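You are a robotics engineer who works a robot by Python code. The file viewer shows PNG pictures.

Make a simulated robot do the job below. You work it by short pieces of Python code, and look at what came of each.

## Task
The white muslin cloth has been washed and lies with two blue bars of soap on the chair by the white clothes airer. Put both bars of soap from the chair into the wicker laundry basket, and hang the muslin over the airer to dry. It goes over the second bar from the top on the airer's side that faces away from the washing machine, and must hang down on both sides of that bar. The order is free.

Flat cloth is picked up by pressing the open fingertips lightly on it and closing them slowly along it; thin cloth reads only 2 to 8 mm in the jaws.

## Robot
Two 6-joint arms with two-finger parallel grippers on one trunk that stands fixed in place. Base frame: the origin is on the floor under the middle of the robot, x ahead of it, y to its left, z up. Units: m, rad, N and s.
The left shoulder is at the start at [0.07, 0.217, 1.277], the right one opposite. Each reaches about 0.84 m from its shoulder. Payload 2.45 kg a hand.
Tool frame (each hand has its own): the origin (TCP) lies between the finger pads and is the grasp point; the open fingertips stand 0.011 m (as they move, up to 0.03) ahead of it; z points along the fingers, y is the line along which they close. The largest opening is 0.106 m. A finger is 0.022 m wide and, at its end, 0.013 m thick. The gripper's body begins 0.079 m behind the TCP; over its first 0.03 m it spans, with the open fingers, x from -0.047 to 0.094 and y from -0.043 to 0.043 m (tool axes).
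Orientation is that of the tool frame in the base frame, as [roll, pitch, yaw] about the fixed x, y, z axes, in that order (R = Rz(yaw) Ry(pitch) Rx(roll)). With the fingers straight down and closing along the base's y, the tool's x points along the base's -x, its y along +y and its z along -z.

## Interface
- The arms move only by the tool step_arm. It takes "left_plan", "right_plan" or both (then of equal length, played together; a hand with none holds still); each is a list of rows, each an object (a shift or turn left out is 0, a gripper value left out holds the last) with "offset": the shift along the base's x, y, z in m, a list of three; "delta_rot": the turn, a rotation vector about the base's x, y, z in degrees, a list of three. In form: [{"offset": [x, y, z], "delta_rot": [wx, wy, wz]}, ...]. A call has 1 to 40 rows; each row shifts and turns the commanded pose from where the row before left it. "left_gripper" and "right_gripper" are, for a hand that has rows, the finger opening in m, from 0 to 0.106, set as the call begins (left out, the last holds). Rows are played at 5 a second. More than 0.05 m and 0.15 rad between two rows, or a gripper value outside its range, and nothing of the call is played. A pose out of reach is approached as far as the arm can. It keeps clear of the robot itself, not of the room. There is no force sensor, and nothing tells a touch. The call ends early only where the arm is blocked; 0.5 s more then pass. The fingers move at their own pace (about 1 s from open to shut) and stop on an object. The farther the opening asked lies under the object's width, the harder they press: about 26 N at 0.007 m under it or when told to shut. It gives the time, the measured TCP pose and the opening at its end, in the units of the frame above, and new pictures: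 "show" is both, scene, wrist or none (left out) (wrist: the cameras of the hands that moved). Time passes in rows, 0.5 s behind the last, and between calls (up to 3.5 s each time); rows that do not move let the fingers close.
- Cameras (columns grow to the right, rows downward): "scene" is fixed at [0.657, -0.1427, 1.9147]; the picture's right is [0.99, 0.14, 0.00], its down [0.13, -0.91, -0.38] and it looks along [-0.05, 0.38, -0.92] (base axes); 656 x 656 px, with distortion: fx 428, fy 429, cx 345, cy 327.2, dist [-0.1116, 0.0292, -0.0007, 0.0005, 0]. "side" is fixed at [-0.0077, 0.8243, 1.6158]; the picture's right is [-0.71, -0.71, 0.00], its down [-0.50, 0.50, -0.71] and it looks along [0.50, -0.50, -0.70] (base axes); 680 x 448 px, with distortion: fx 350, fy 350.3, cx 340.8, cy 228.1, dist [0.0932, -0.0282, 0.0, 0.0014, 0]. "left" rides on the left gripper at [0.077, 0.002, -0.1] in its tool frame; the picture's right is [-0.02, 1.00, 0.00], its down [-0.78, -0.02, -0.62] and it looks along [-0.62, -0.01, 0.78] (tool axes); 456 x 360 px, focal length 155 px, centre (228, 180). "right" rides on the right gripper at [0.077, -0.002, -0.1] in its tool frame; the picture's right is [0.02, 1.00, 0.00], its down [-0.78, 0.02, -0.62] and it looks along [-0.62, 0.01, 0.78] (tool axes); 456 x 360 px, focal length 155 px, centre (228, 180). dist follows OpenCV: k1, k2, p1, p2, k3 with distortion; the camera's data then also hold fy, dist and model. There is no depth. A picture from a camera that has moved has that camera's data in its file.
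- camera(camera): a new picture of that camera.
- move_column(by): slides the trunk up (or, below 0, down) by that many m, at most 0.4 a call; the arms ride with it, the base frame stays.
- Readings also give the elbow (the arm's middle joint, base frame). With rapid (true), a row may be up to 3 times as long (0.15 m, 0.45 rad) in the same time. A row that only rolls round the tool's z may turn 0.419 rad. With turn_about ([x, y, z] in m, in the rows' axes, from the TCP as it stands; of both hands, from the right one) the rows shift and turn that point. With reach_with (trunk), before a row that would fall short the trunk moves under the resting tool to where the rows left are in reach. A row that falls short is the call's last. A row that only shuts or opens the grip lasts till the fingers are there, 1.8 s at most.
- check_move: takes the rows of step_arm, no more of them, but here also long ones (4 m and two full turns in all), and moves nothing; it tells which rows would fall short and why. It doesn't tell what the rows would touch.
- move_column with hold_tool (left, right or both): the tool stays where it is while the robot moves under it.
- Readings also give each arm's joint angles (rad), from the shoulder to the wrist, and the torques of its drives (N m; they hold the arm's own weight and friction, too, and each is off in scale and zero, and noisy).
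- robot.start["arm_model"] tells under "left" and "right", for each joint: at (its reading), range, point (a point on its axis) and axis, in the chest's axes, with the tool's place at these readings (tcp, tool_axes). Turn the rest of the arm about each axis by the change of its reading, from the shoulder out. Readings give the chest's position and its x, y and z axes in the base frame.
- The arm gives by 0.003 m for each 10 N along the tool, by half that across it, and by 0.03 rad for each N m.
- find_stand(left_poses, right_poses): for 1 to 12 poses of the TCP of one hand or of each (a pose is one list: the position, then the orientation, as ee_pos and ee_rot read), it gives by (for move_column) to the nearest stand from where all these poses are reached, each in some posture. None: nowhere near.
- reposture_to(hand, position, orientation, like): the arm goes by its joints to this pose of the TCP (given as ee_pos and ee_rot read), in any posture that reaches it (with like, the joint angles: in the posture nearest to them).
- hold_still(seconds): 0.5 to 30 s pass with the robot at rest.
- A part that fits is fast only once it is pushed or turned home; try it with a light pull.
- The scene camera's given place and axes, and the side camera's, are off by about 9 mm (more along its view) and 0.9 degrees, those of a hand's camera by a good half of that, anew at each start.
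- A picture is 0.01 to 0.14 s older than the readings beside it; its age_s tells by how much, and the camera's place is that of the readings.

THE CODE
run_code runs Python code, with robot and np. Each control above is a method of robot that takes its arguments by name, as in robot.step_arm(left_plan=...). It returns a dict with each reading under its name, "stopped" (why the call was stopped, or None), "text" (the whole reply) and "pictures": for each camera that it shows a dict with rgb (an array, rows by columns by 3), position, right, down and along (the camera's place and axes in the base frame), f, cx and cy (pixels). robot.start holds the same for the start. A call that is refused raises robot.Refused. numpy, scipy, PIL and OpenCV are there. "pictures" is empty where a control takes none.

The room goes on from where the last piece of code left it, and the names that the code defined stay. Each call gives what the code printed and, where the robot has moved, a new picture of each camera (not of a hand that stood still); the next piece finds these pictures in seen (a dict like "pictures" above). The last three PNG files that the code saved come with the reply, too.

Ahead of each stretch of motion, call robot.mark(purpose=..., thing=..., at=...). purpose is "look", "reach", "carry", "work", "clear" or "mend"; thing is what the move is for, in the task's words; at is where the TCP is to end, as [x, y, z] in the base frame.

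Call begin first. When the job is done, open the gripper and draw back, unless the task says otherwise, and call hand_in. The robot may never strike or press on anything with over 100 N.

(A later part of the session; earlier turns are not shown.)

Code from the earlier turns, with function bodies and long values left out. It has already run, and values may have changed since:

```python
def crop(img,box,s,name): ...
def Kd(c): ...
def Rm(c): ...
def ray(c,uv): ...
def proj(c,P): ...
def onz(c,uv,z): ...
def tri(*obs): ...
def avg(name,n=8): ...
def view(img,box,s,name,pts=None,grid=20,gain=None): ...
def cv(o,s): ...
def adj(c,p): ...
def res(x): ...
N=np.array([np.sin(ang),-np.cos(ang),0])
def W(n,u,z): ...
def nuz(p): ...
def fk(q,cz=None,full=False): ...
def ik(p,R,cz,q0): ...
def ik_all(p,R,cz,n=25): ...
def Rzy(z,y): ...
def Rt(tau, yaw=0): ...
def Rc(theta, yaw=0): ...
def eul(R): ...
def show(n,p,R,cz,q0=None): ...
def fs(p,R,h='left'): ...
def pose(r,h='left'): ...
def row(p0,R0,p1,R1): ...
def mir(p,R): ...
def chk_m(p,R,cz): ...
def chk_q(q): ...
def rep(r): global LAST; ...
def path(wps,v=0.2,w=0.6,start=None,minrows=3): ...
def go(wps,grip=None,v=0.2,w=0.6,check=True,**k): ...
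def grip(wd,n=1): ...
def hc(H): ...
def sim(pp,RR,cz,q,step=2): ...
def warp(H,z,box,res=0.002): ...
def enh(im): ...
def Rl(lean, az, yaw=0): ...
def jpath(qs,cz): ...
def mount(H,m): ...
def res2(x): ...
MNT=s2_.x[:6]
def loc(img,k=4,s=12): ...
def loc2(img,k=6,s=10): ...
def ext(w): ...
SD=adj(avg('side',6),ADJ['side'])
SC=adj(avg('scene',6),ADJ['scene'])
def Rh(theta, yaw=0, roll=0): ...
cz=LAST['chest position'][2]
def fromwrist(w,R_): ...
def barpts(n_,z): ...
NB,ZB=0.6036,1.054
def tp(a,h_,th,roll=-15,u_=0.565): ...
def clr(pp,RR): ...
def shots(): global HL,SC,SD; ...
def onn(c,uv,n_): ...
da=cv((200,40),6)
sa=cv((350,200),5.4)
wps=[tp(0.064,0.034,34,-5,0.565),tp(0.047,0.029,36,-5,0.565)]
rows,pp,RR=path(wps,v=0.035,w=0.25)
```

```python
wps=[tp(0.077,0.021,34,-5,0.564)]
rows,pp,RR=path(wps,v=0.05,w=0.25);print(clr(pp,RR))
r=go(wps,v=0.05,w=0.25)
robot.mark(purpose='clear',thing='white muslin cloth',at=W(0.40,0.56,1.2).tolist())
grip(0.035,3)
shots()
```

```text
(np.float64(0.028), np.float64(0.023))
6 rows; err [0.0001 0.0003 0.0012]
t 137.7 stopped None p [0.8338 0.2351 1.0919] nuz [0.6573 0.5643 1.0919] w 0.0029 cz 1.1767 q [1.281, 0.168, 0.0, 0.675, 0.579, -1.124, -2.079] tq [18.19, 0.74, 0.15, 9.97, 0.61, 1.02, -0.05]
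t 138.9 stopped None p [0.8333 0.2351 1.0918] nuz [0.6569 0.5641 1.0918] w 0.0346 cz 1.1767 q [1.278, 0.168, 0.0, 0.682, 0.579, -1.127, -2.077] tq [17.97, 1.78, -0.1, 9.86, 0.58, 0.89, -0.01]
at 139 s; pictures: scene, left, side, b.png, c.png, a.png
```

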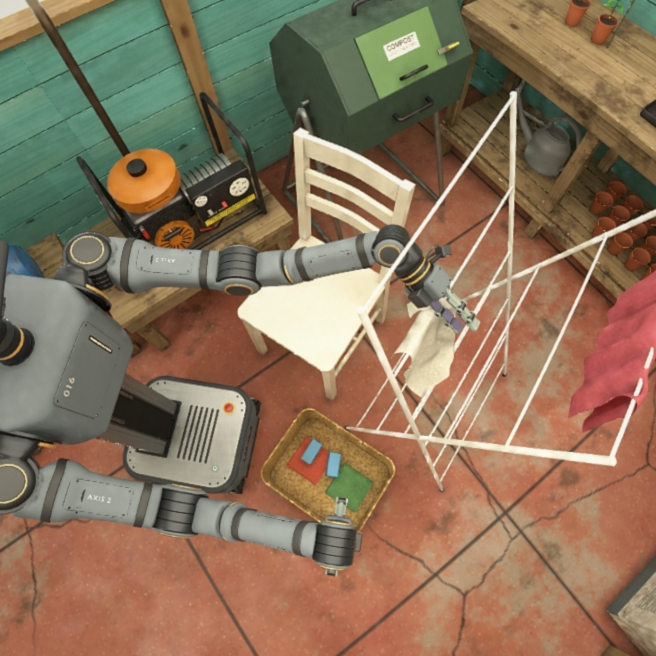

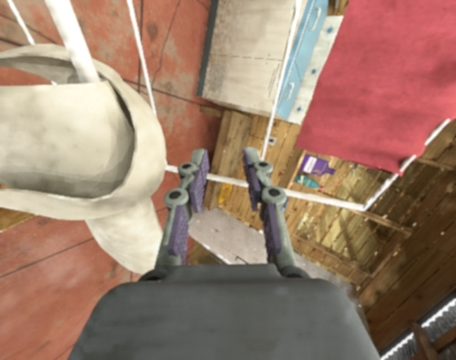

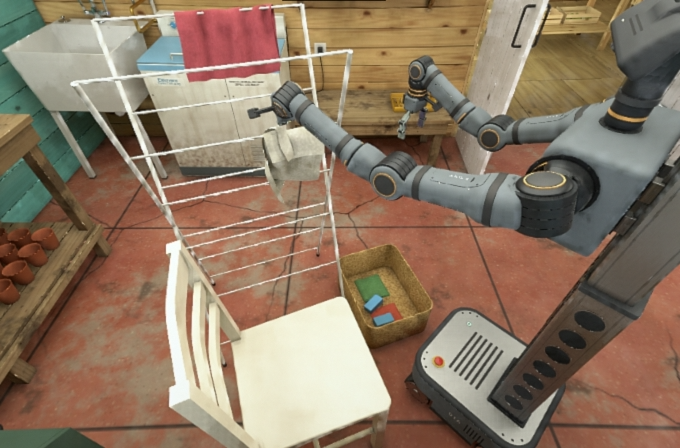

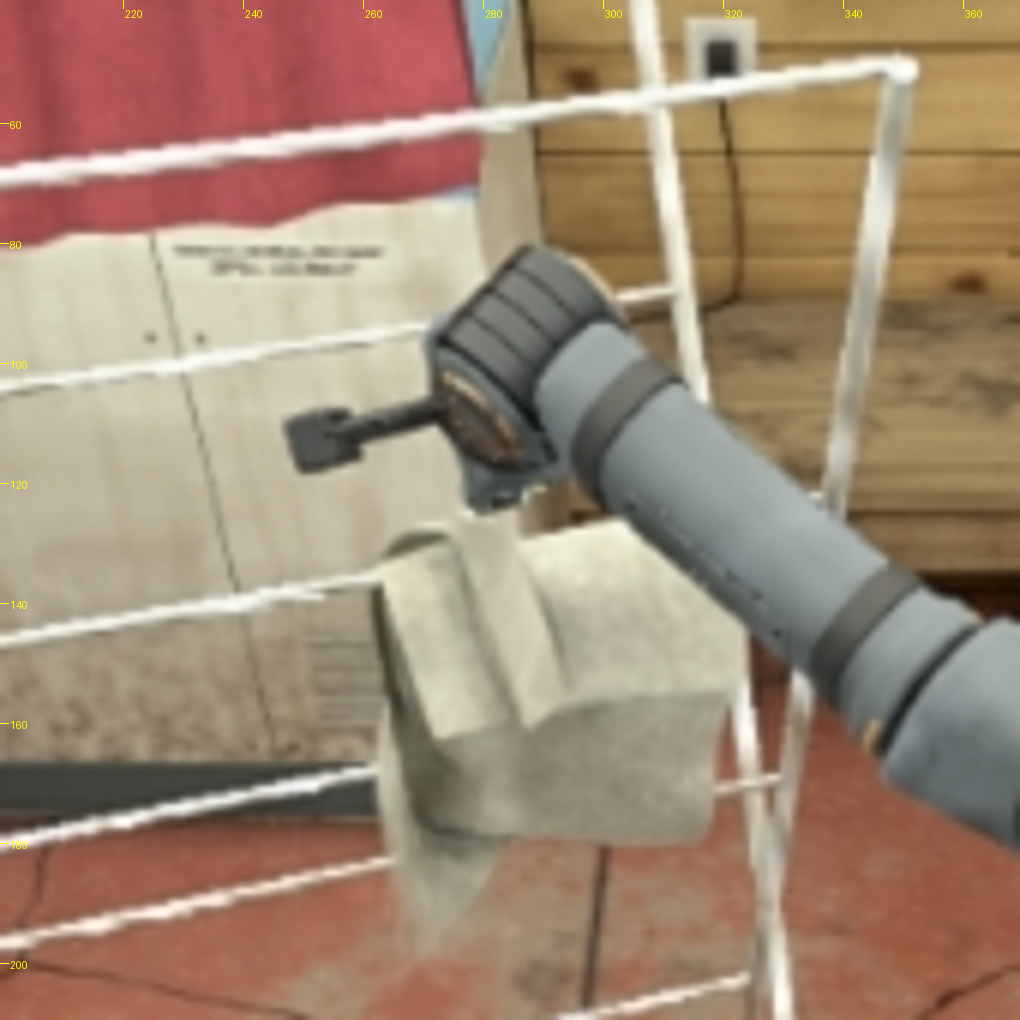

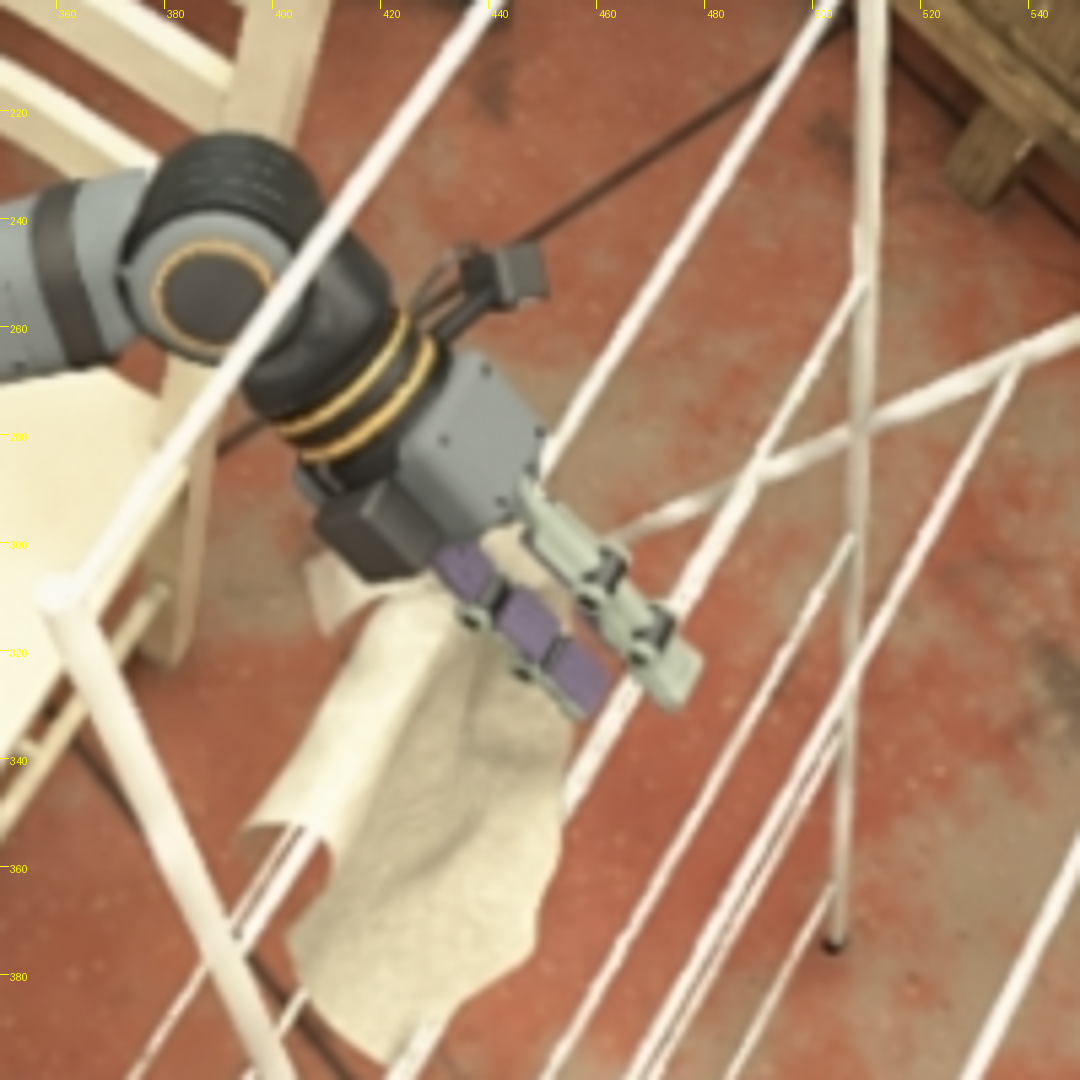

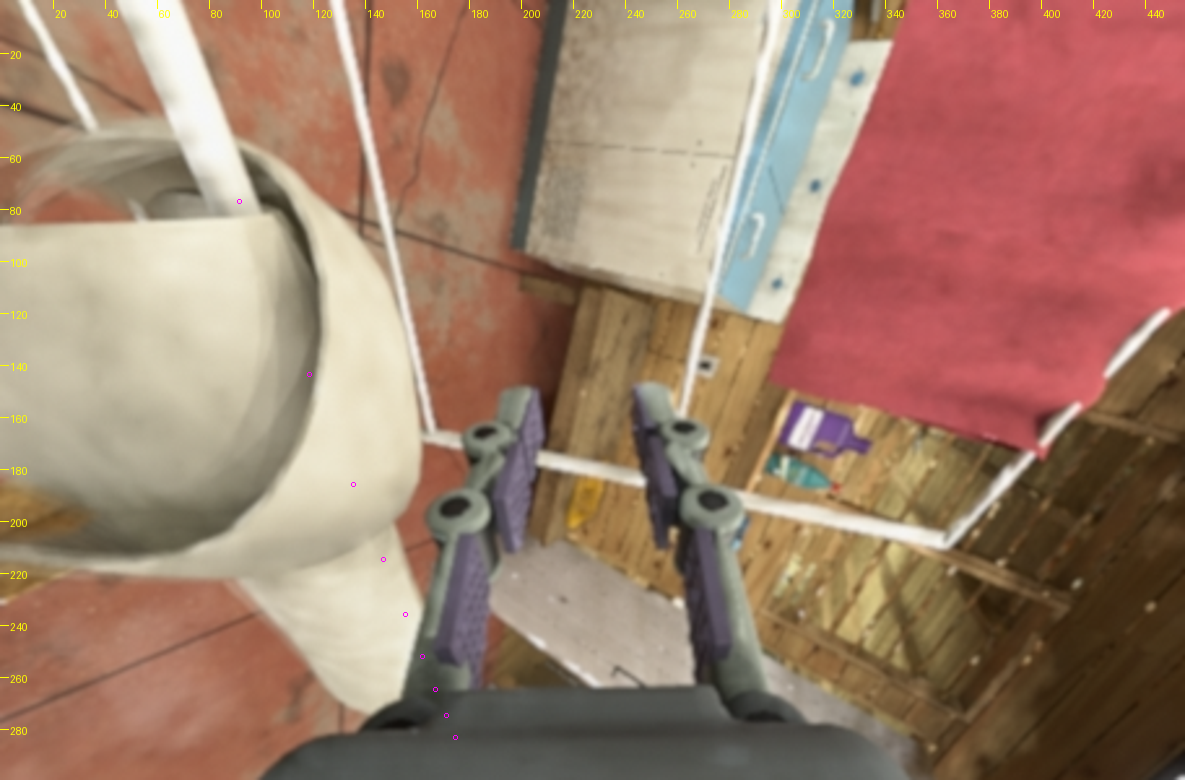

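```python
prevSD=SD
shots()
print(np.abs(SD['rgb'].astype(float)-prevSD['rgb'])[120:210,255:330].mean())
```

```text
6.7344691358024695
at 141 s; pictures: b.png, c.png, a.png
```

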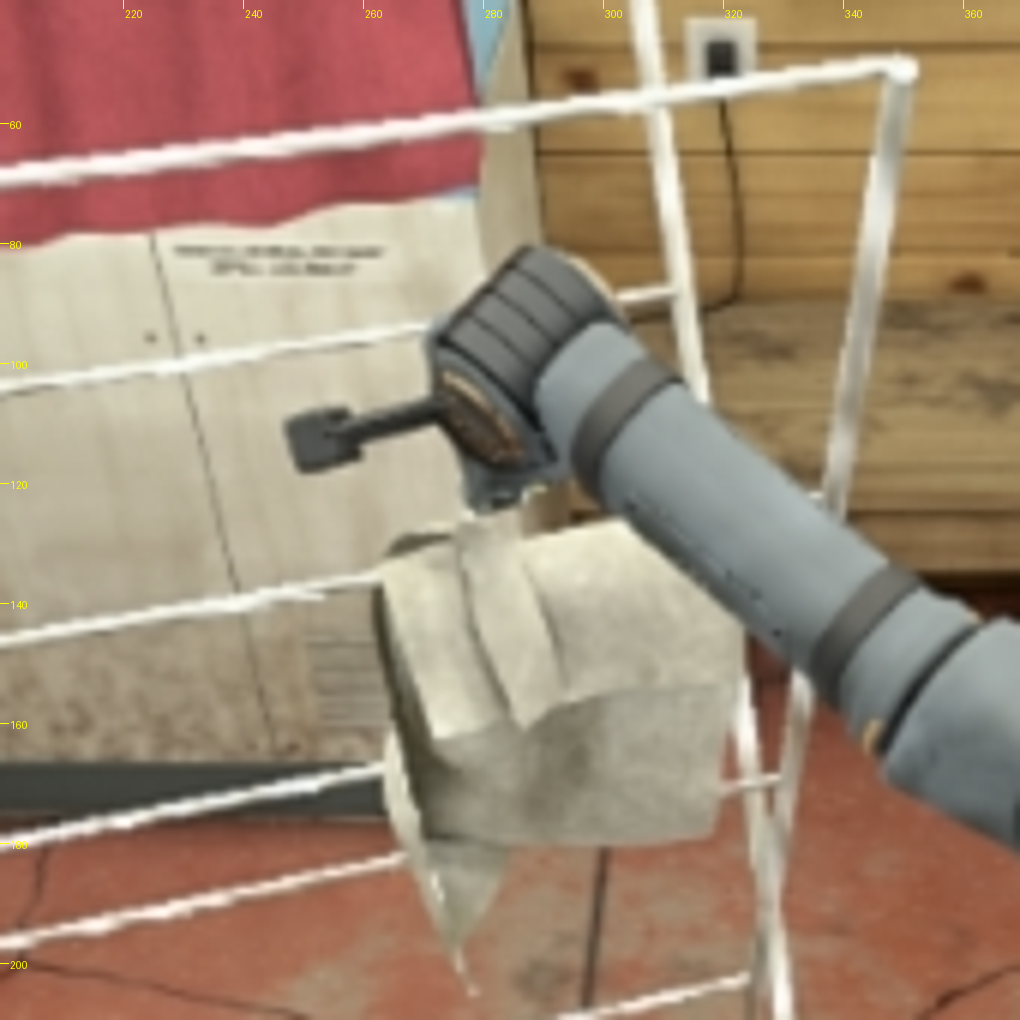

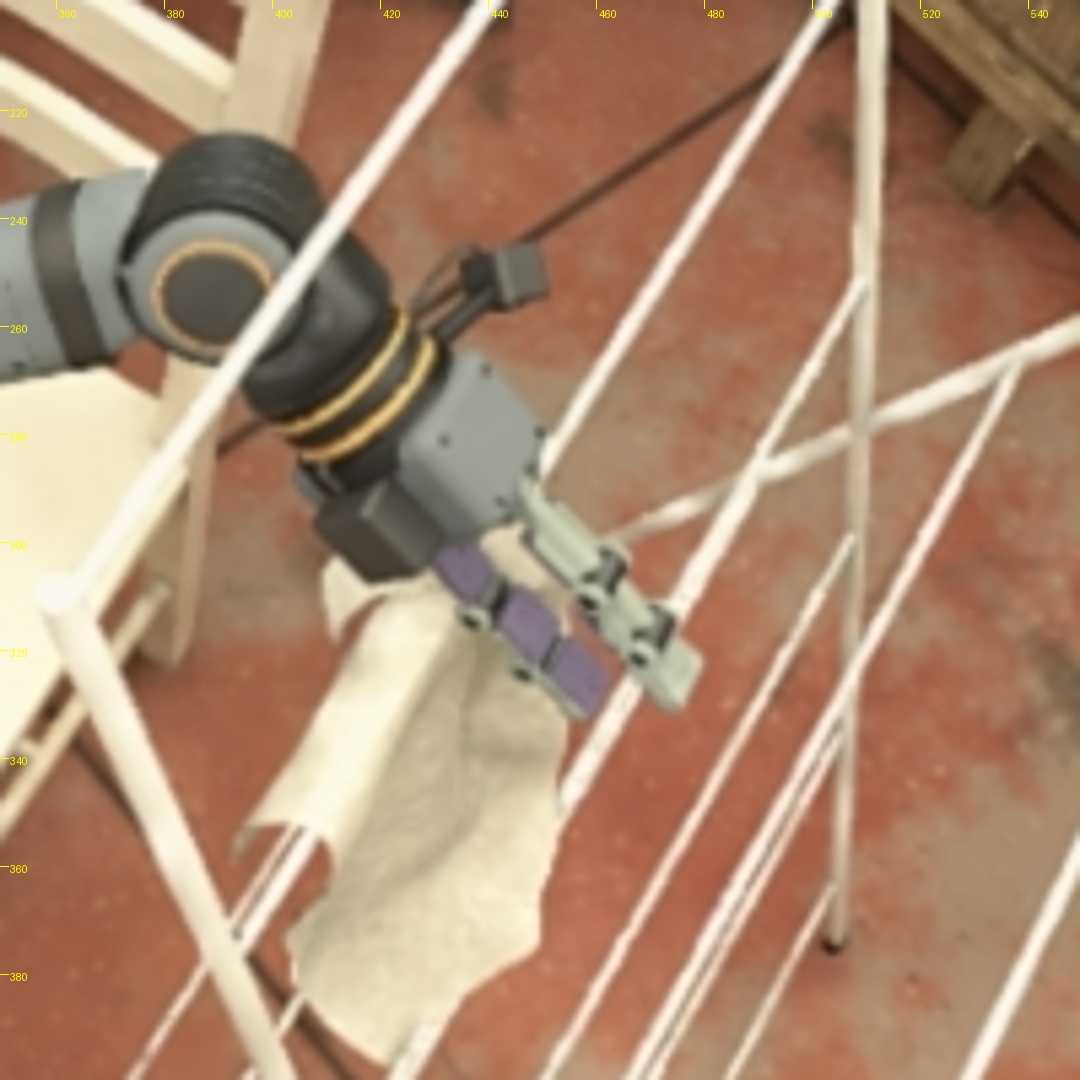

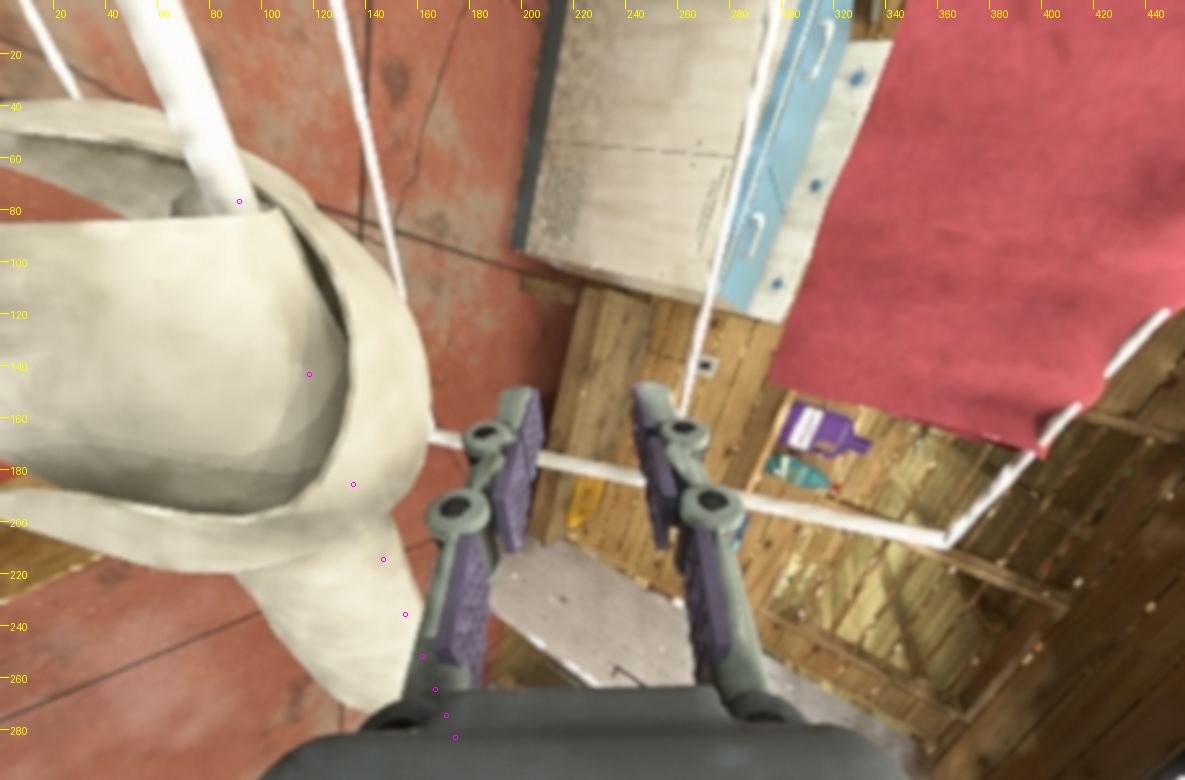

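```python
da=cv((200,40),6);sa=cv((350,200),5.4)
print('near -u corner',nuz(tri((SD,da(742,682)),(SC,sa(235,860)))[0]),tri((SD,da(742,682)),(SC,sa(235,860)))[1])
for s_ in [(335,640),(325,570)]:
    P,e=tri((SD,da(528,728)),(SC,sa(*s_)));print('near +u corner',nuz(P),e)
for nn in (0.565,0.58,0.595):
    print(nn,[onn(SD,da(*p_),nn).round(3).tolist() for p_ in [(435,738),(500,728),(570,700),(650,692),(742,682)]])
for nn in (0.61,0.63):
    print(nn,[onn(SD,da(*p_),nn).round(3).tolist() for p_ in [(430,835),(560,847),(712,835),(478,995)]])
for d_,s_ in [((712,835),(385,1062)),((712,835),(300,995)),((560,847),(540,945)),((478,995),(540,945))]:
    P,e=tri((SD,da(*d_)),(SC,sa(*s_)));print('inner',nuz(P),e)
RH=avg('right',3)
view(SC['rgb'],(380,270,480,420),7,'c.png');view(RH['rgb'],(256,100,456,360),4,'a.png')
```

```text
near -u corner [0.5785 0.452  0.9706] [0.0007, 0.0007]
near +u corner [0.5655 0.5676 0.974 ] [0.0052, 0.0052]
near +u corner [0.5445 0.5782 0.9928] [0.002, 0.002]
0.565 [[0.565, 0.621, 0.983], [0.565, 0.587, 0.981], [0.565, 0.549, 0.989], [0.565, 0.506, 0.985], [0.565, 0.455, 0.979]]
0.58 [[0.58, 0.619, 0.972], [0.58, 0.584, 0.971], [0.58, 0.546, 0.979], [0.58, 0.502, 0.974], [0.58, 0.451, 0.969]]
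0.595 [[0.595, 0.617, 0.962], [0.595, 0.582, 0.96], [0.595, 0.543, 0.969], [0.595, 0.498, 0.964], [0.595, 0.446, 0.959]]
0.61 [[0.61, 0.626, 0.89], [0.61, 0.555, 0.864], [0.61, 0.463, 0.849], [0.61, 0.614, 0.769]]
0.63 [[0.63, 0.624, 0.876], [0.63, 0.551, 0.848], [0.63, 0.458, 0.833], [0.63, 0.612, 0.751]]
inner [0.6758 0.4526 0.8018] [0.0082, 0.0082]
inner [0.6287 0.4576 0.8336] [0.0005, 0.0005]
inner [0.7104 0.5456 0.7937] [0.0115, 0.0115]
inner [0.7215 0.6006 0.6723] [0.0011, 0.0011]
at 141 s; pictures: c.png, a.png
```

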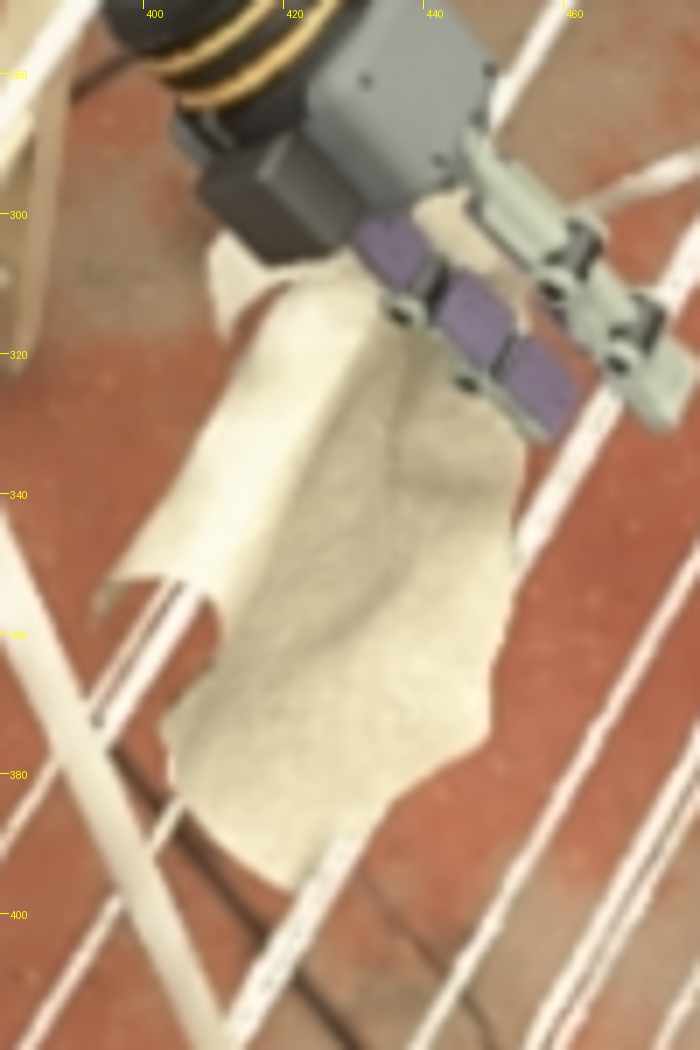

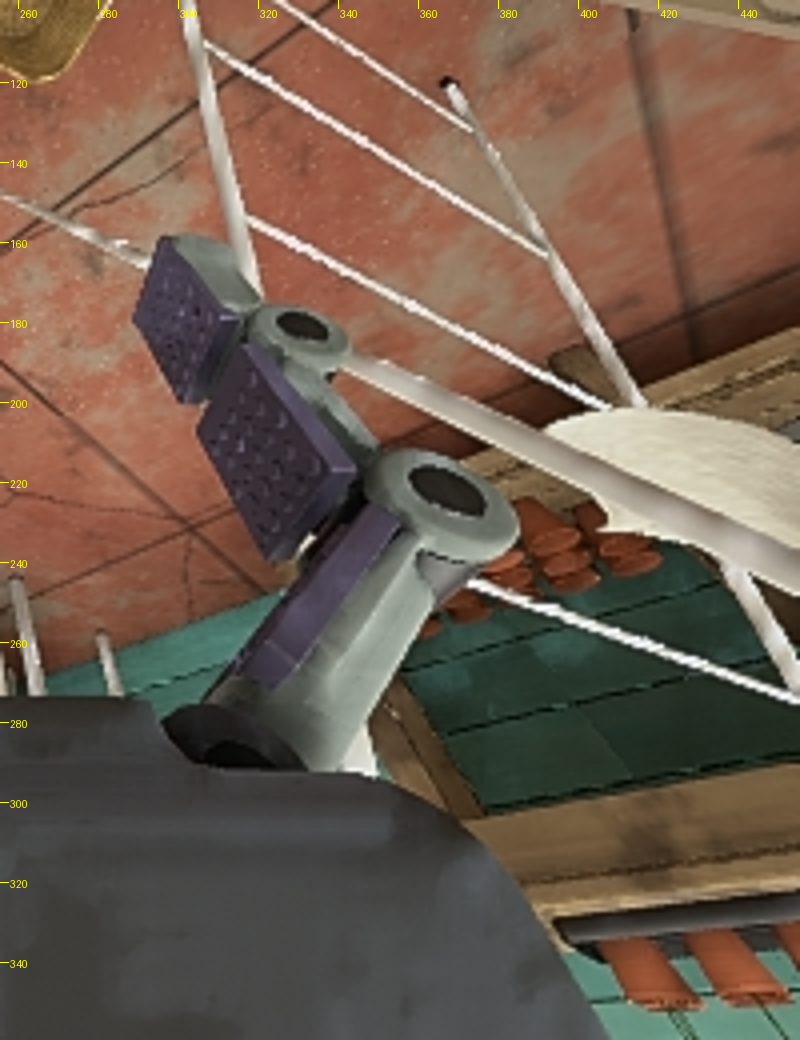

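```python
wpsR=[tp(0.045,0.062,27,-3,0.562),tp(-0.03,0.098,14,0,0.56),tp(-0.125,0.085,0,0,0.56)]
rows,pp,RR=path(wpsR,v=0.1,w=0.4);print(len(rows),clr(pp,RR));q=sim(pp,RR,cz,LAST['left_joint angles'],4)
for cz2 in (0.87,0.92):
  for ph in (45,55):
    print('cz',cz2,'phi',ph); q2=q.copy()
    st=(pp[-1]-np.array([0,0,cz-cz2]),RR[-1])
    w2=[tp(-0.025,-0.14,-ph,0,0.56),tp(-0.022,-0.055,-ph,0,0.56),tp(-0.045,-0.15,-ph,0,0.56)]
    rows2,pp2,RR2=path(w2,v=0.12,w=0.5,start=st); sim(pp2,RR2,cz2,q2,4)
```

```text
14 (np.float64(0.027), np.float64(0.025))
0 [0.657 0.564 1.092] [ 1.31  0.16  0.    0.61  0.58 -1.1  -2.1 ] 0.0 elb [0.22 0.39 1.13] wr [0.477 0.565 1.213]
4 [0.617 0.562 1.133] [ 1.08  0.24  0.    1.08  0.69 -1.18 -2.03] 0.0 elb [0.19 0.41 1.07] wr [0.421 0.562 1.227]
8 [0.545 0.56  1.159] [ 0.8   0.45  0.    1.51  0.95 -1.08 -1.96] 0.0 elb [0.11 0.43 1.01] wr [0.334 0.56  1.21 ]
12 [0.471 0.56  1.148] [ 0.44  0.78  0.    1.78  1.29 -0.68 -1.92] 0.0 elb [-0.01  0.47  1.  ] wr [0.255 0.56  1.159]
14 [0.451 0.56  1.139] [ 0.3   0.91  0.    1.83  1.44 -0.49 -1.97] 0.0 elb [-0.05  0.47  1.01] wr [0.234 0.56  1.139]
cz 0.87 phi 45
0 [0.451 0.56  0.832] [ 0.3   0.91  0.    1.83  1.44 -0.49 -1.97] 0.0 elb [-0.05  0.47  0.71] wr [0.234 0.56  0.832]
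4 [0.51  0.56  0.843] [ 0.47  0.53  0.    1.58  1.77 -0.43 -2.64] 0.0 elb [0.04 0.42 0.65] wr [0.303 0.56  0.78 ]
8 [0.555 0.56  0.881] [ 0.63  0.34  0.    1.43  2.03 -0.38 -3.  ] 0.039 elb [0.1  0.4  0.66] wr [0.361 0.543 0.787]
12 [0.562 0.56  0.97 ] [ 0.79  0.3   0.    1.37  2.03 -0.37 -3.  ] 0.036 elb [0.14 0.4  0.69] wr [0.38  0.544 0.851]
16 [0.548 0.56  0.928] [ 0.68  0.34  0.    1.45  2.06 -0.35 -3.  ] 0.044 elb [0.11 0.4  0.67] wr [0.362 0.541 0.82 ]
18 [0.539 0.56  0.884] [ 0.58  0.36  0.    1.5   2.08 -0.33 -3.  ] 0.056 elb [0.09 0.4  0.65] wr [0.348 0.537 0.789]
cz 0.87 phi 55
0 [0.451 0.56  0.832] [ 0.3   0.91  0.    1.83  1.44 -0.49 -1.97] 0.0 elb [-0.05  0.47  0.71] wr [0.234 0.56  0.832]
4 [0.502 0.56  0.838] [ 0.43  0.56  0.    1.61  1.8  -0.42 -2.65] 0.0 elb [0.03 0.43 0.65] wr [0.295 0.56  0.776]
8 [0.548 0.56  0.863] [ 0.58  0.35  0.    1.45  2.04 -0.37 -3.  ] 0.042 elb [0.09 0.39 0.65] wr [0.352 0.542 0.774]
12 [0.564 0.56  0.91 ] [ 0.67  0.29  0.    1.45  2.05 -0.3  -3.  ] 0.082 elb [0.12 0.39 0.67] wr [0.373 0.527 0.811]
16 [0.563 0.56  0.969] [ 0.78  0.28  0.    1.41  2.05 -0.31 -3.  ] 0.067 elb [0.14 0.39 0.69] wr [0.381 0.532 0.852]
20 [0.543 0.56  0.881] [ 0.58  0.33  0.    1.53  2.08 -0.28 -3.  ] 0.088 elb [0.09 0.39 0.65] wr [0.353 0.524 0.79 ]
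cz 0.92 phi 45
0 [0.451 0.56  0.882] [ 0.3   0.91  0.    1.83  1.44 -0.49 -1.97] 0.0 elb [-0.05  0.47  0.76] wr [0.234 0.56  0.882]
4 [0.51  0.56  0.884] [ 0.45  0.53  0.    1.57  1.81 -0.43 -2.69] 0.0 elb [0.04 0.42 0.7 ] wr [0.303 0.56  0.82 ]
8 [0.555 0.56  0.891] [ 0.57  0.34  0.    1.43  2.02 -0.38 -3.  ] 0.051 elb [0.09 0.39 0.7 ] wr [0.355 0.539 0.81 ]
12 [0.562 0.56  0.969] [ 0.7   0.31  0.    1.41  2.03 -0.36 -3.  ] 0.049 elb [0.12 0.4  0.72] wr [0.372 0.539 0.865]
16 [0.548 0.56  0.928] [ 0.59  0.34  0.    1.47  2.06 -0.34 -3.  ] 0.058 elb [0.1  0.39 0.7 ] wr [0.355 0.536 0.835]
18 [0.539 0.56  0.884] [ 0.51  0.36  0.    1.51  2.07 -0.33 -3.  ] 0.07 elb [0.07 0.39 0.69] wr [0.342 0.532 0.806]
cz 0.92 phi 55
0 [0.451 0.56  0.882] [ 0.3   0.91  0.    1.83  1.44 -0.49 -1.97] 0.0 elb [-0.05  0.47  0.76] wr [0.234 0.56  0.882]
4 [0.502 0.56  0.883] [ 0.43  0.55  0.    1.6   1.83 -0.42 -2.68] 0.0 elb [0.03 0.42 0.7 ] wr [0.295 0.56  0.82 ]
8 [0.548 0.56  0.886] [ 0.54  0.35  0.    1.46  2.03 -0.37 -3.  ] 0.05 elb [0.08 0.39 0.7 ] wr [0.349 0.539 0.806]
12 [0.564 0.56  0.906] [ 0.59  0.29  0.    1.46  2.04 -0.3  -3.  ] 0.097 elb [0.1  0.38 0.7 ] wr [0.366 0.522 0.825]
16 [0.563 0.56  0.969] [ 0.69  0.29  0.    1.45  2.05 -0.3  -3.  ] 0.08 elb [0.12 0.39 0.72] wr [0.374 0.527 0.867]
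20 [0.543 0.56  0.881] [ 0.5   0.32  0.    1.53  2.08 -0.28 -3.  ] 0.102 elb [0.08 0.38 0.69] wr [0.346 0.52  0.807]
at 141 s; pictures: none, as the robot has not moved
```

```python
for cz2 in (0.86,0.92):
  for ph in (45,55):
    for roll in (0,180):
      for a_,h_ in ((-0.04,-0.14),(-0.022,-0.055),(-0.045,-0.15)):
        P,R_=tp(a_,h_,-ph,roll,0.56)
        print(cz2,ph,roll,a_,h_,[q.round(2).tolist() for q in ik_all(P,R_,cz2,8) if q[1]<1.5])
```

```text
0.86 45 0 -0.04 -0.14 [[0.71, 0.29, 0.0, 1.18, -0.43, 0.64, -0.6], [0.71, 0.29, 0.0, 1.18, 2.71, -0.64, 2.54]]
0.86 45 0 -0.022 -0.055 [[0.88, 0.27, 0.0, 1.17, -0.63, 0.53, -0.41], [0.88, 0.27, 0.0, 1.17, 2.51, -0.53, 2.73]]
0.86 45 0 -0.045 -0.15 [[0.68, 0.29, 0.0, 1.19, -0.41, 0.65, -0.62], [0.68, 0.29, 0.0, 1.19, 2.73, -0.65, 2.52]]
0.86 45 180 -0.04 -0.14 [[0.71, 0.29, 0.0, 1.18, -0.43, 0.64, 2.54], [0.71, 0.29, 0.0, 1.18, 2.71, -0.64, -0.6]]
0.86 45 180 -0.022 -0.055 [[0.88, 0.27, 0.0, 1.17, -0.63, 0.53, 2.73], [0.88, 0.27, 0.0, 1.17, 2.51, -0.53, -0.41]]
0.86 45 180 -0.045 -0.15 [[0.68, 0.29, 0.0, 1.19, -0.41, 0.65, 2.52], [0.68, 0.29, 0.0, 1.19, 2.73, -0.65, -0.62]]
0.86 55 0 -0.04 -0.14 [[0.81, 0.22, 0.0, 0.94, -0.25, 0.89, -0.82]]
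0.86 55 0 -0.022 -0.055 [[0.96, 0.21, 0.0, 0.95, -0.34, 0.75, -0.74], [0.96, 0.21, 0.0, 0.95, 2.8, -0.75, 2.4]]
0.86 55 0 -0.045 -0.15 [[0.78, 0.23, 0.0, 0.95, -0.24, 0.9, -0.83]]
0.86 55 180 -0.04 -0.14 [[0.81, 0.22, 0.0, 0.94, -0.25, 0.89, 2.32]]
0.86 55 180 -0.022 -0.055 [[0.96, 0.21, 0.0, 0.95, -0.34, 0.75, 2.4], [0.96, 0.21, 0.0, 0.95, 2.8, -0.75, -0.74]]
0.86 55 180 -0.045 -0.15 [[0.78, 0.23, 0.0, 0.95, -0.24, 0.9, 2.31]]
0.92 45 0 -0.04 -0.14 [[0.67, 0.27, 0.0, 1.07, -0.36, 0.78, -0.72], [0.67, 0.27, 0.0, 1.07, 2.79, -0.78, 2.42]]
0.92 45 0 -0.022 -0.055 [[0.8, 0.26, 0.0, 1.12, -0.5, 0.63, -0.57], [0.8, 0.26, 0.0, 1.12, 2.65, -0.63, 2.57]]
0.92 45 0 -0.045 -0.15 [[0.64, 0.27, 0.0, 1.07, -0.34, 0.8, -0.74], [0.64, 0.27, 0.0, 1.07, 2.8, -0.8, 2.41]]
0.92 45 180 -0.04 -0.14 [[0.67, 0.27, 0.0, 1.07, -0.36, 0.78, 2.42], [0.67, 0.27, 0.0, 1.07, 2.79, -0.78, -0.72]]
0.92 45 180 -0.022 -0.055 [[0.8, 0.26, 0.0, 1.12, -0.5, 0.63, 2.57], [0.8, 0.26, 0.0, 1.12, 2.65, -0.63, -0.57]]
0.92 45 180 -0.045 -0.15 [[0.64, 0.27, 0.0, 1.07, -0.34, 0.79, 2.41], [0.64, 0.27, 0.0, 1.07, 2.8, -0.79, -0.74]]
0.92 55 0 -0.04 -0.14 []
0.92 55 0 -0.022 -0.055 [[0.9, 0.2, 0.0, 0.86, -0.29, 0.88, -0.82], [0.9, 0.2, 0.0, 0.86, 2.86, -0.88, 2.32]]
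0.92 55 0 -0.045 -0.15 []
0.92 55 180 -0.04 -0.14 []
0.92 55 180 -0.022 -0.055 [[0.9, 0.2, 0.0, 0.86, -0.29, 0.88, 2.32], [0.9, 0.2, 0.0, 0.86, 2.86, -0.88, -0.82]]
0.92 55 180 -0.045 -0.15 []
at 141 s; pictures: none, as the robot has not moved
```

```python
wpsR=[tp(0.047,0.064,27,-3,0.562),tp(-0.03,0.10,14,0,0.56),tp(-0.135,0.085,0,0,0.56)]
robot.mark(purpose='clear',thing='white muslin cloth',at=wpsR[-1][0].tolist())
r=go(wpsR,v=0.1,w=0.4)
shots()
```

```text
15 rows; err [-0.0018 -0.002  -0.0014]
t 144.7 stopped None p [0.6336 0.3204 1.1376] nuz [0.4398 0.5574 1.1376] w 0.0346 cz 1.1782 q [0.227, 1.028, 0.0, 1.88, 1.499, -0.403, -1.932] tq [8.87, 14.66, 0.17, 4.63, 0.14, 1.15, -0.06]
at 145 s; pictures: scene, left, side, b.png, c.png, a.png
```

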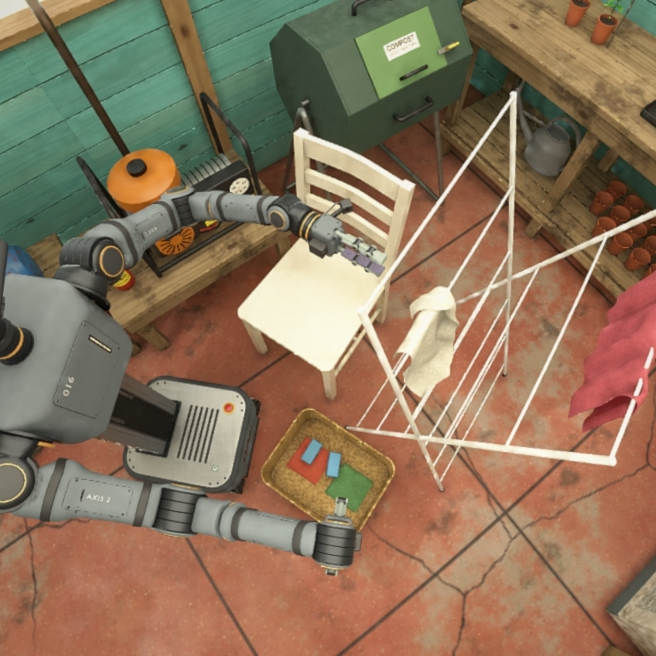

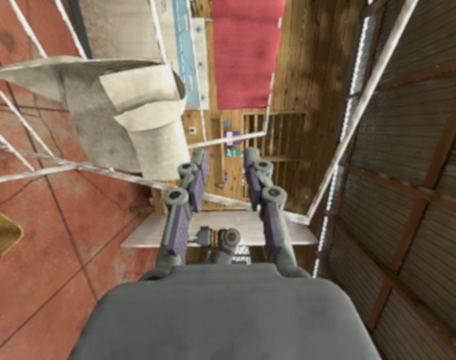

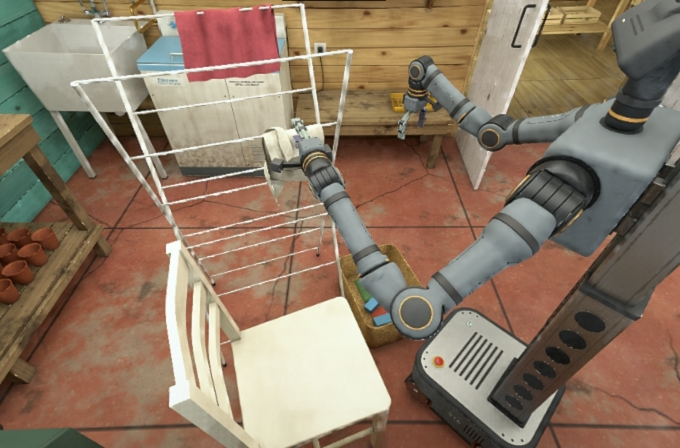

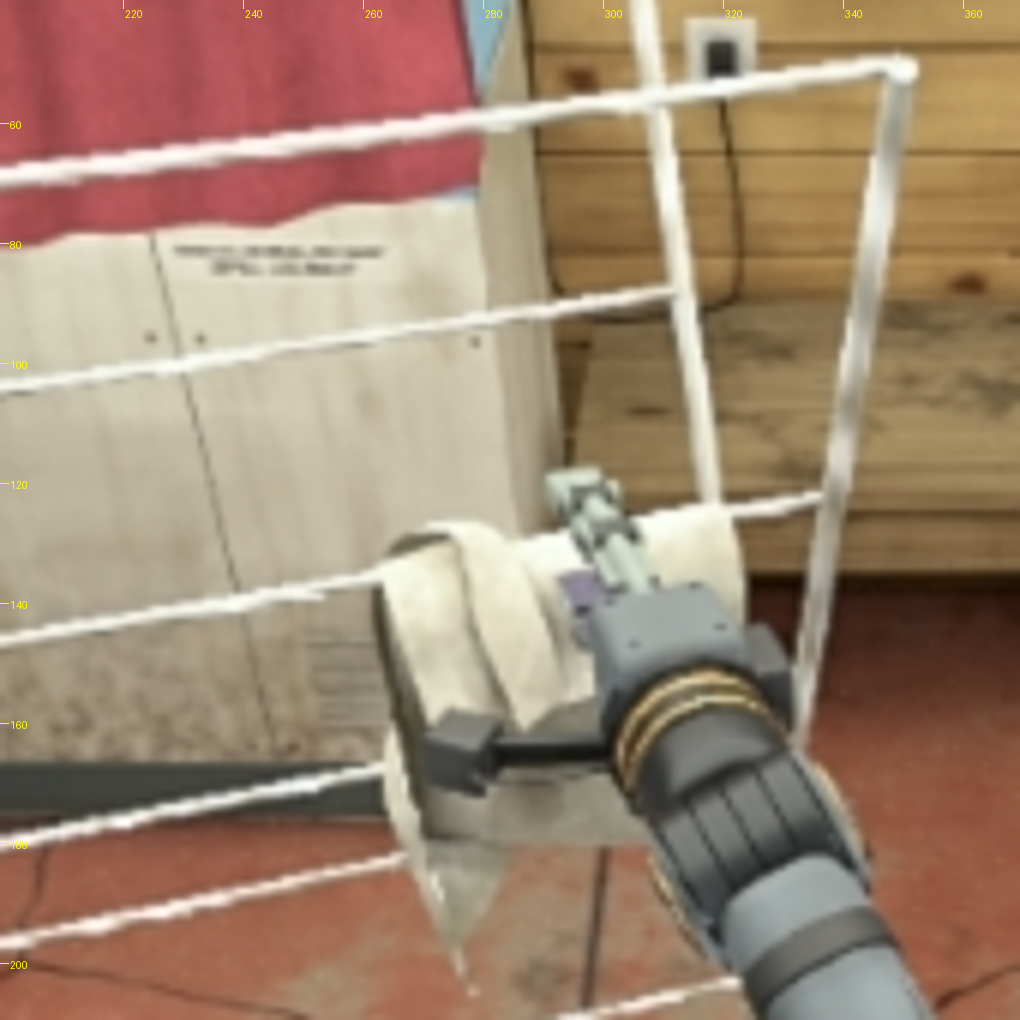

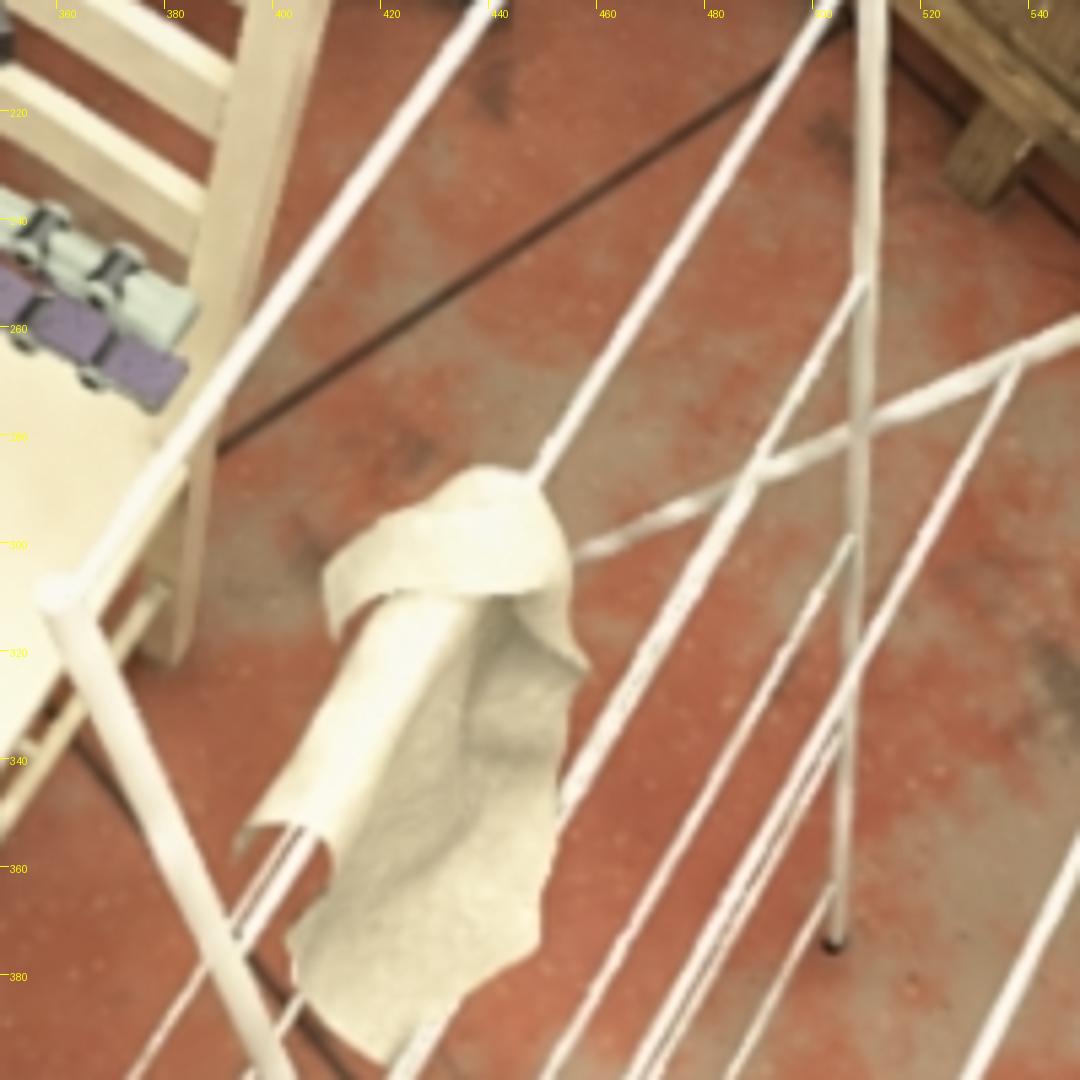

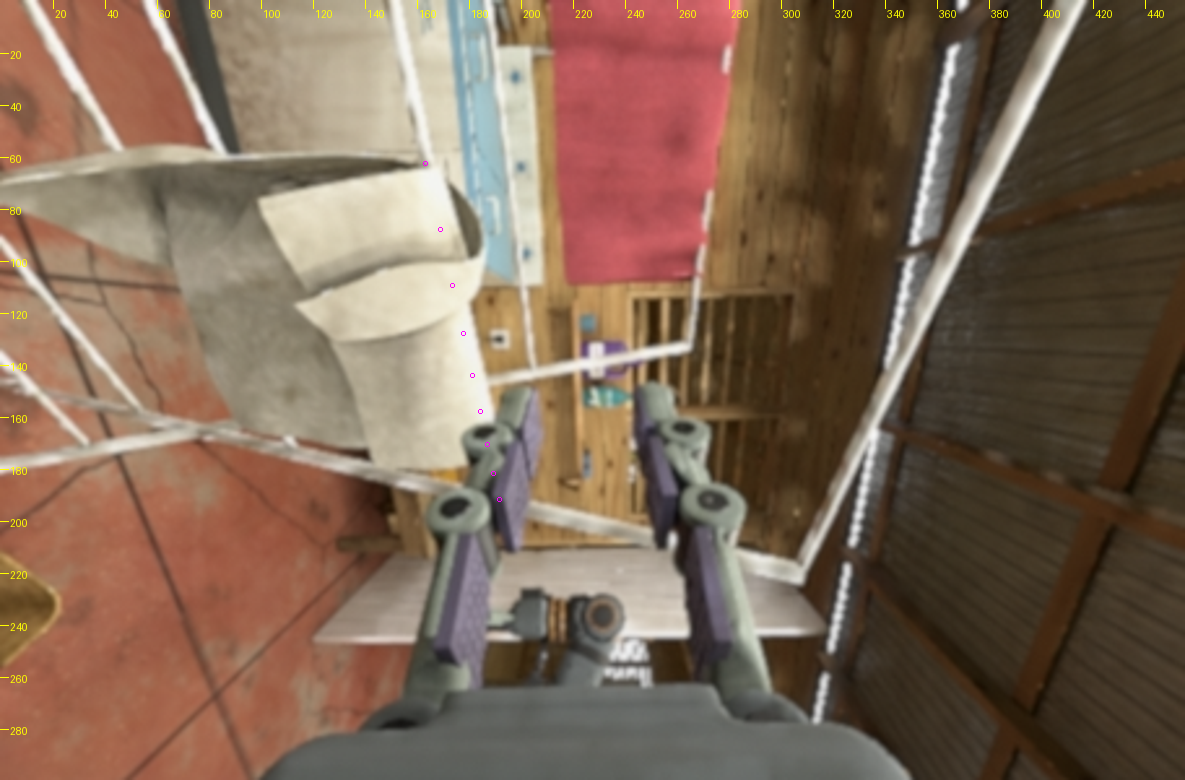

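```python
ha=cv((0,0),2.6);HM=mount(HL,MNT)
for nm,obs in dict(strip=[(HM,ha(297,303)),(SD,da(528,728)),(SC,sa(335,640))],cu=[(HM,ha(258,200)),(SD,da(435,738))],cm=[(HM,ha(372,466)),(SD,da(742,682)),(SC,sa(235,860))],inner=[(HM,ha(165,195)),(SD,da(425,835))],low=[(HM,ha(-15,190)),(SD,da(478,995))]).items():
    P,e=tri(*obs);print(nm,nuz(P),e)
for nn in (0.57,0.58,0.59): print(nn,[onn(HM,ha(*p_),nn).round(3).tolist() for p_ in [(305,290),(330,342),(352,385),(365,425)]])
print('bar z',[onn(HM,ha(*p_),NB).round(3).tolist() for p_ in [(400,10),(424,145)]])
cz=LAST['chest position'][2]; cz2=0.87; qn=np.array(LAST['left_joint angles'])
P1,R1=tp(-0.045,-0.15,-48,0,0.535)
q1,e=ik(P1,R1,cz2,[0.7,0.29,0,1.1,-0.4,0.7,-0.6]);print(q1,e)
for s in np.linspace(0,1,9):
    p_,R_,J=fk(qn+(q1-qn)*s,cz2,True);print(round(s,2),'tip',nuz(p_+R_[:,2]*0.03).round(3),'cam',nuz(p_+R_@np.array([0.09,0,-0.1])).round(2),'z',nuz(R_[:,2]).round(2),'elb',nuz(J[3]).round(2))
```

```text
strip [0.5666 0.5686 0.9757] [0.004, 0.0036, 0.0071]
cu [0.6043 0.6157 0.9567] [0.0007, 0.0007]
cm [0.578  0.4514 0.9716] [0.0013, 0.0009, 0.0013]
inner [0.7287 0.6132 0.8016] [0.0022, 0.0022]
low [0.6911 0.6113 0.7019] [0.008, 0.008]
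0.57 [[0.57, 0.577, 0.985], [0.57, 0.549, 0.986], [0.57, 0.521, 0.988], [0.57, 0.491, 0.985]]
0.58 [[0.58, 0.575, 0.978], [0.58, 0.545, 0.979], [0.58, 0.516, 0.981], [0.58, 0.485, 0.979]]
0.59 [[0.59, 0.572, 0.971], [0.59, 0.541, 0.973], [0.59, 0.511, 0.975], [0.59, 0.479, 0.972]]
bar z [[0.604, 0.684, 1.058], [0.604, 0.638, 1.055]]
[ 0.6441  0.2349  0.      1.211  -0.3531  0.6917 -0.728 ] 3.529981665230947e-11
0.0 tip [0.467 0.557 0.834] cam [0.34 0.65 0.83] z [1. 0. 0.] elb [-0.08  0.48  0.73]
0.12 tip [0.471 0.611 0.858] cam [0.33 0.68 0.83] z [0.97 0.16 0.15] elb [-0.06  0.48  0.71]
0.25 tip [0.47  0.65  0.878] cam [0.33 0.7  0.83] z [0.91 0.28 0.29] elb [-0.04  0.46  0.69]
0.38 tip [0.468 0.673 0.893] cam [0.33 0.71 0.83] z [0.84 0.35 0.42] elb [-0.01  0.45  0.68]
0.5 tip [0.471 0.678 0.904] cam [0.34 0.71 0.82] z [0.77 0.36 0.53] elb [0.01 0.44 0.67]
0.62 tip [0.481 0.665 0.911] cam [0.36 0.71 0.82] z [0.71 0.33 0.62] elb [0.04 0.43 0.66]
0.75 tip [0.5   0.637 0.913] cam [0.39 0.69 0.81] z [0.68 0.26 0.69] elb [0.07 0.41 0.65]
0.88 tip [0.528 0.593 0.912] cam [0.43 0.66 0.81] z [0.67 0.14 0.73] elb [0.1  0.39 0.65]
1.0 tip [0.56  0.535 0.905] cam [0.47 0.63 0.81] z [0.67 0.   0.74] elb [0.12 0.37 0.66]
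at 145 s; pictures: none, as the robot has not moved
```

```python
P1,R1=tp(-0.036,-0.14,-48,0,0.533)
robot.mark(purpose='mend',thing='white muslin cloth',at=tp(-0.017,-0.046,-48,0,0.533)[0].tolist())
r=robot.move_column(by=-0.308); rep(r); cz=r['chest position'][2]
q1,e=ik(P1,R1,cz,q1);print(q1,e)
r=robot.reposture_to(hand='left',position=P1.tolist(),orientation=eul(R1),like=q1.tolist()); rep(r)
shots()
```

```text
t 149.0 stopped None p [0.6335 0.321  0.8299] nuz [0.4395 0.5579 0.8299] w 0.0346 cz 0.8728 q [0.225, 1.016, 0.0, 1.873, 1.506, -0.405, -1.953] tq [8.4, 13.75, 0.54, 4.64, 0.14, 1.17, -0.11]
[ 0.6767  0.2179  0.      1.1844 -0.3746  0.6871 -0.7242] 2.6200622372967355e-09
Traceback (most recent call last):
  File "code74", line 6, in <module>
    r=robot.reposture_to(hand='left',position=P1.tolist(),orientation=eul(R1),like=q1.tolist()); rep(r)
Refused: it found no way there; nothing moved
at 149 s; pictures: scene, right, left, side
```

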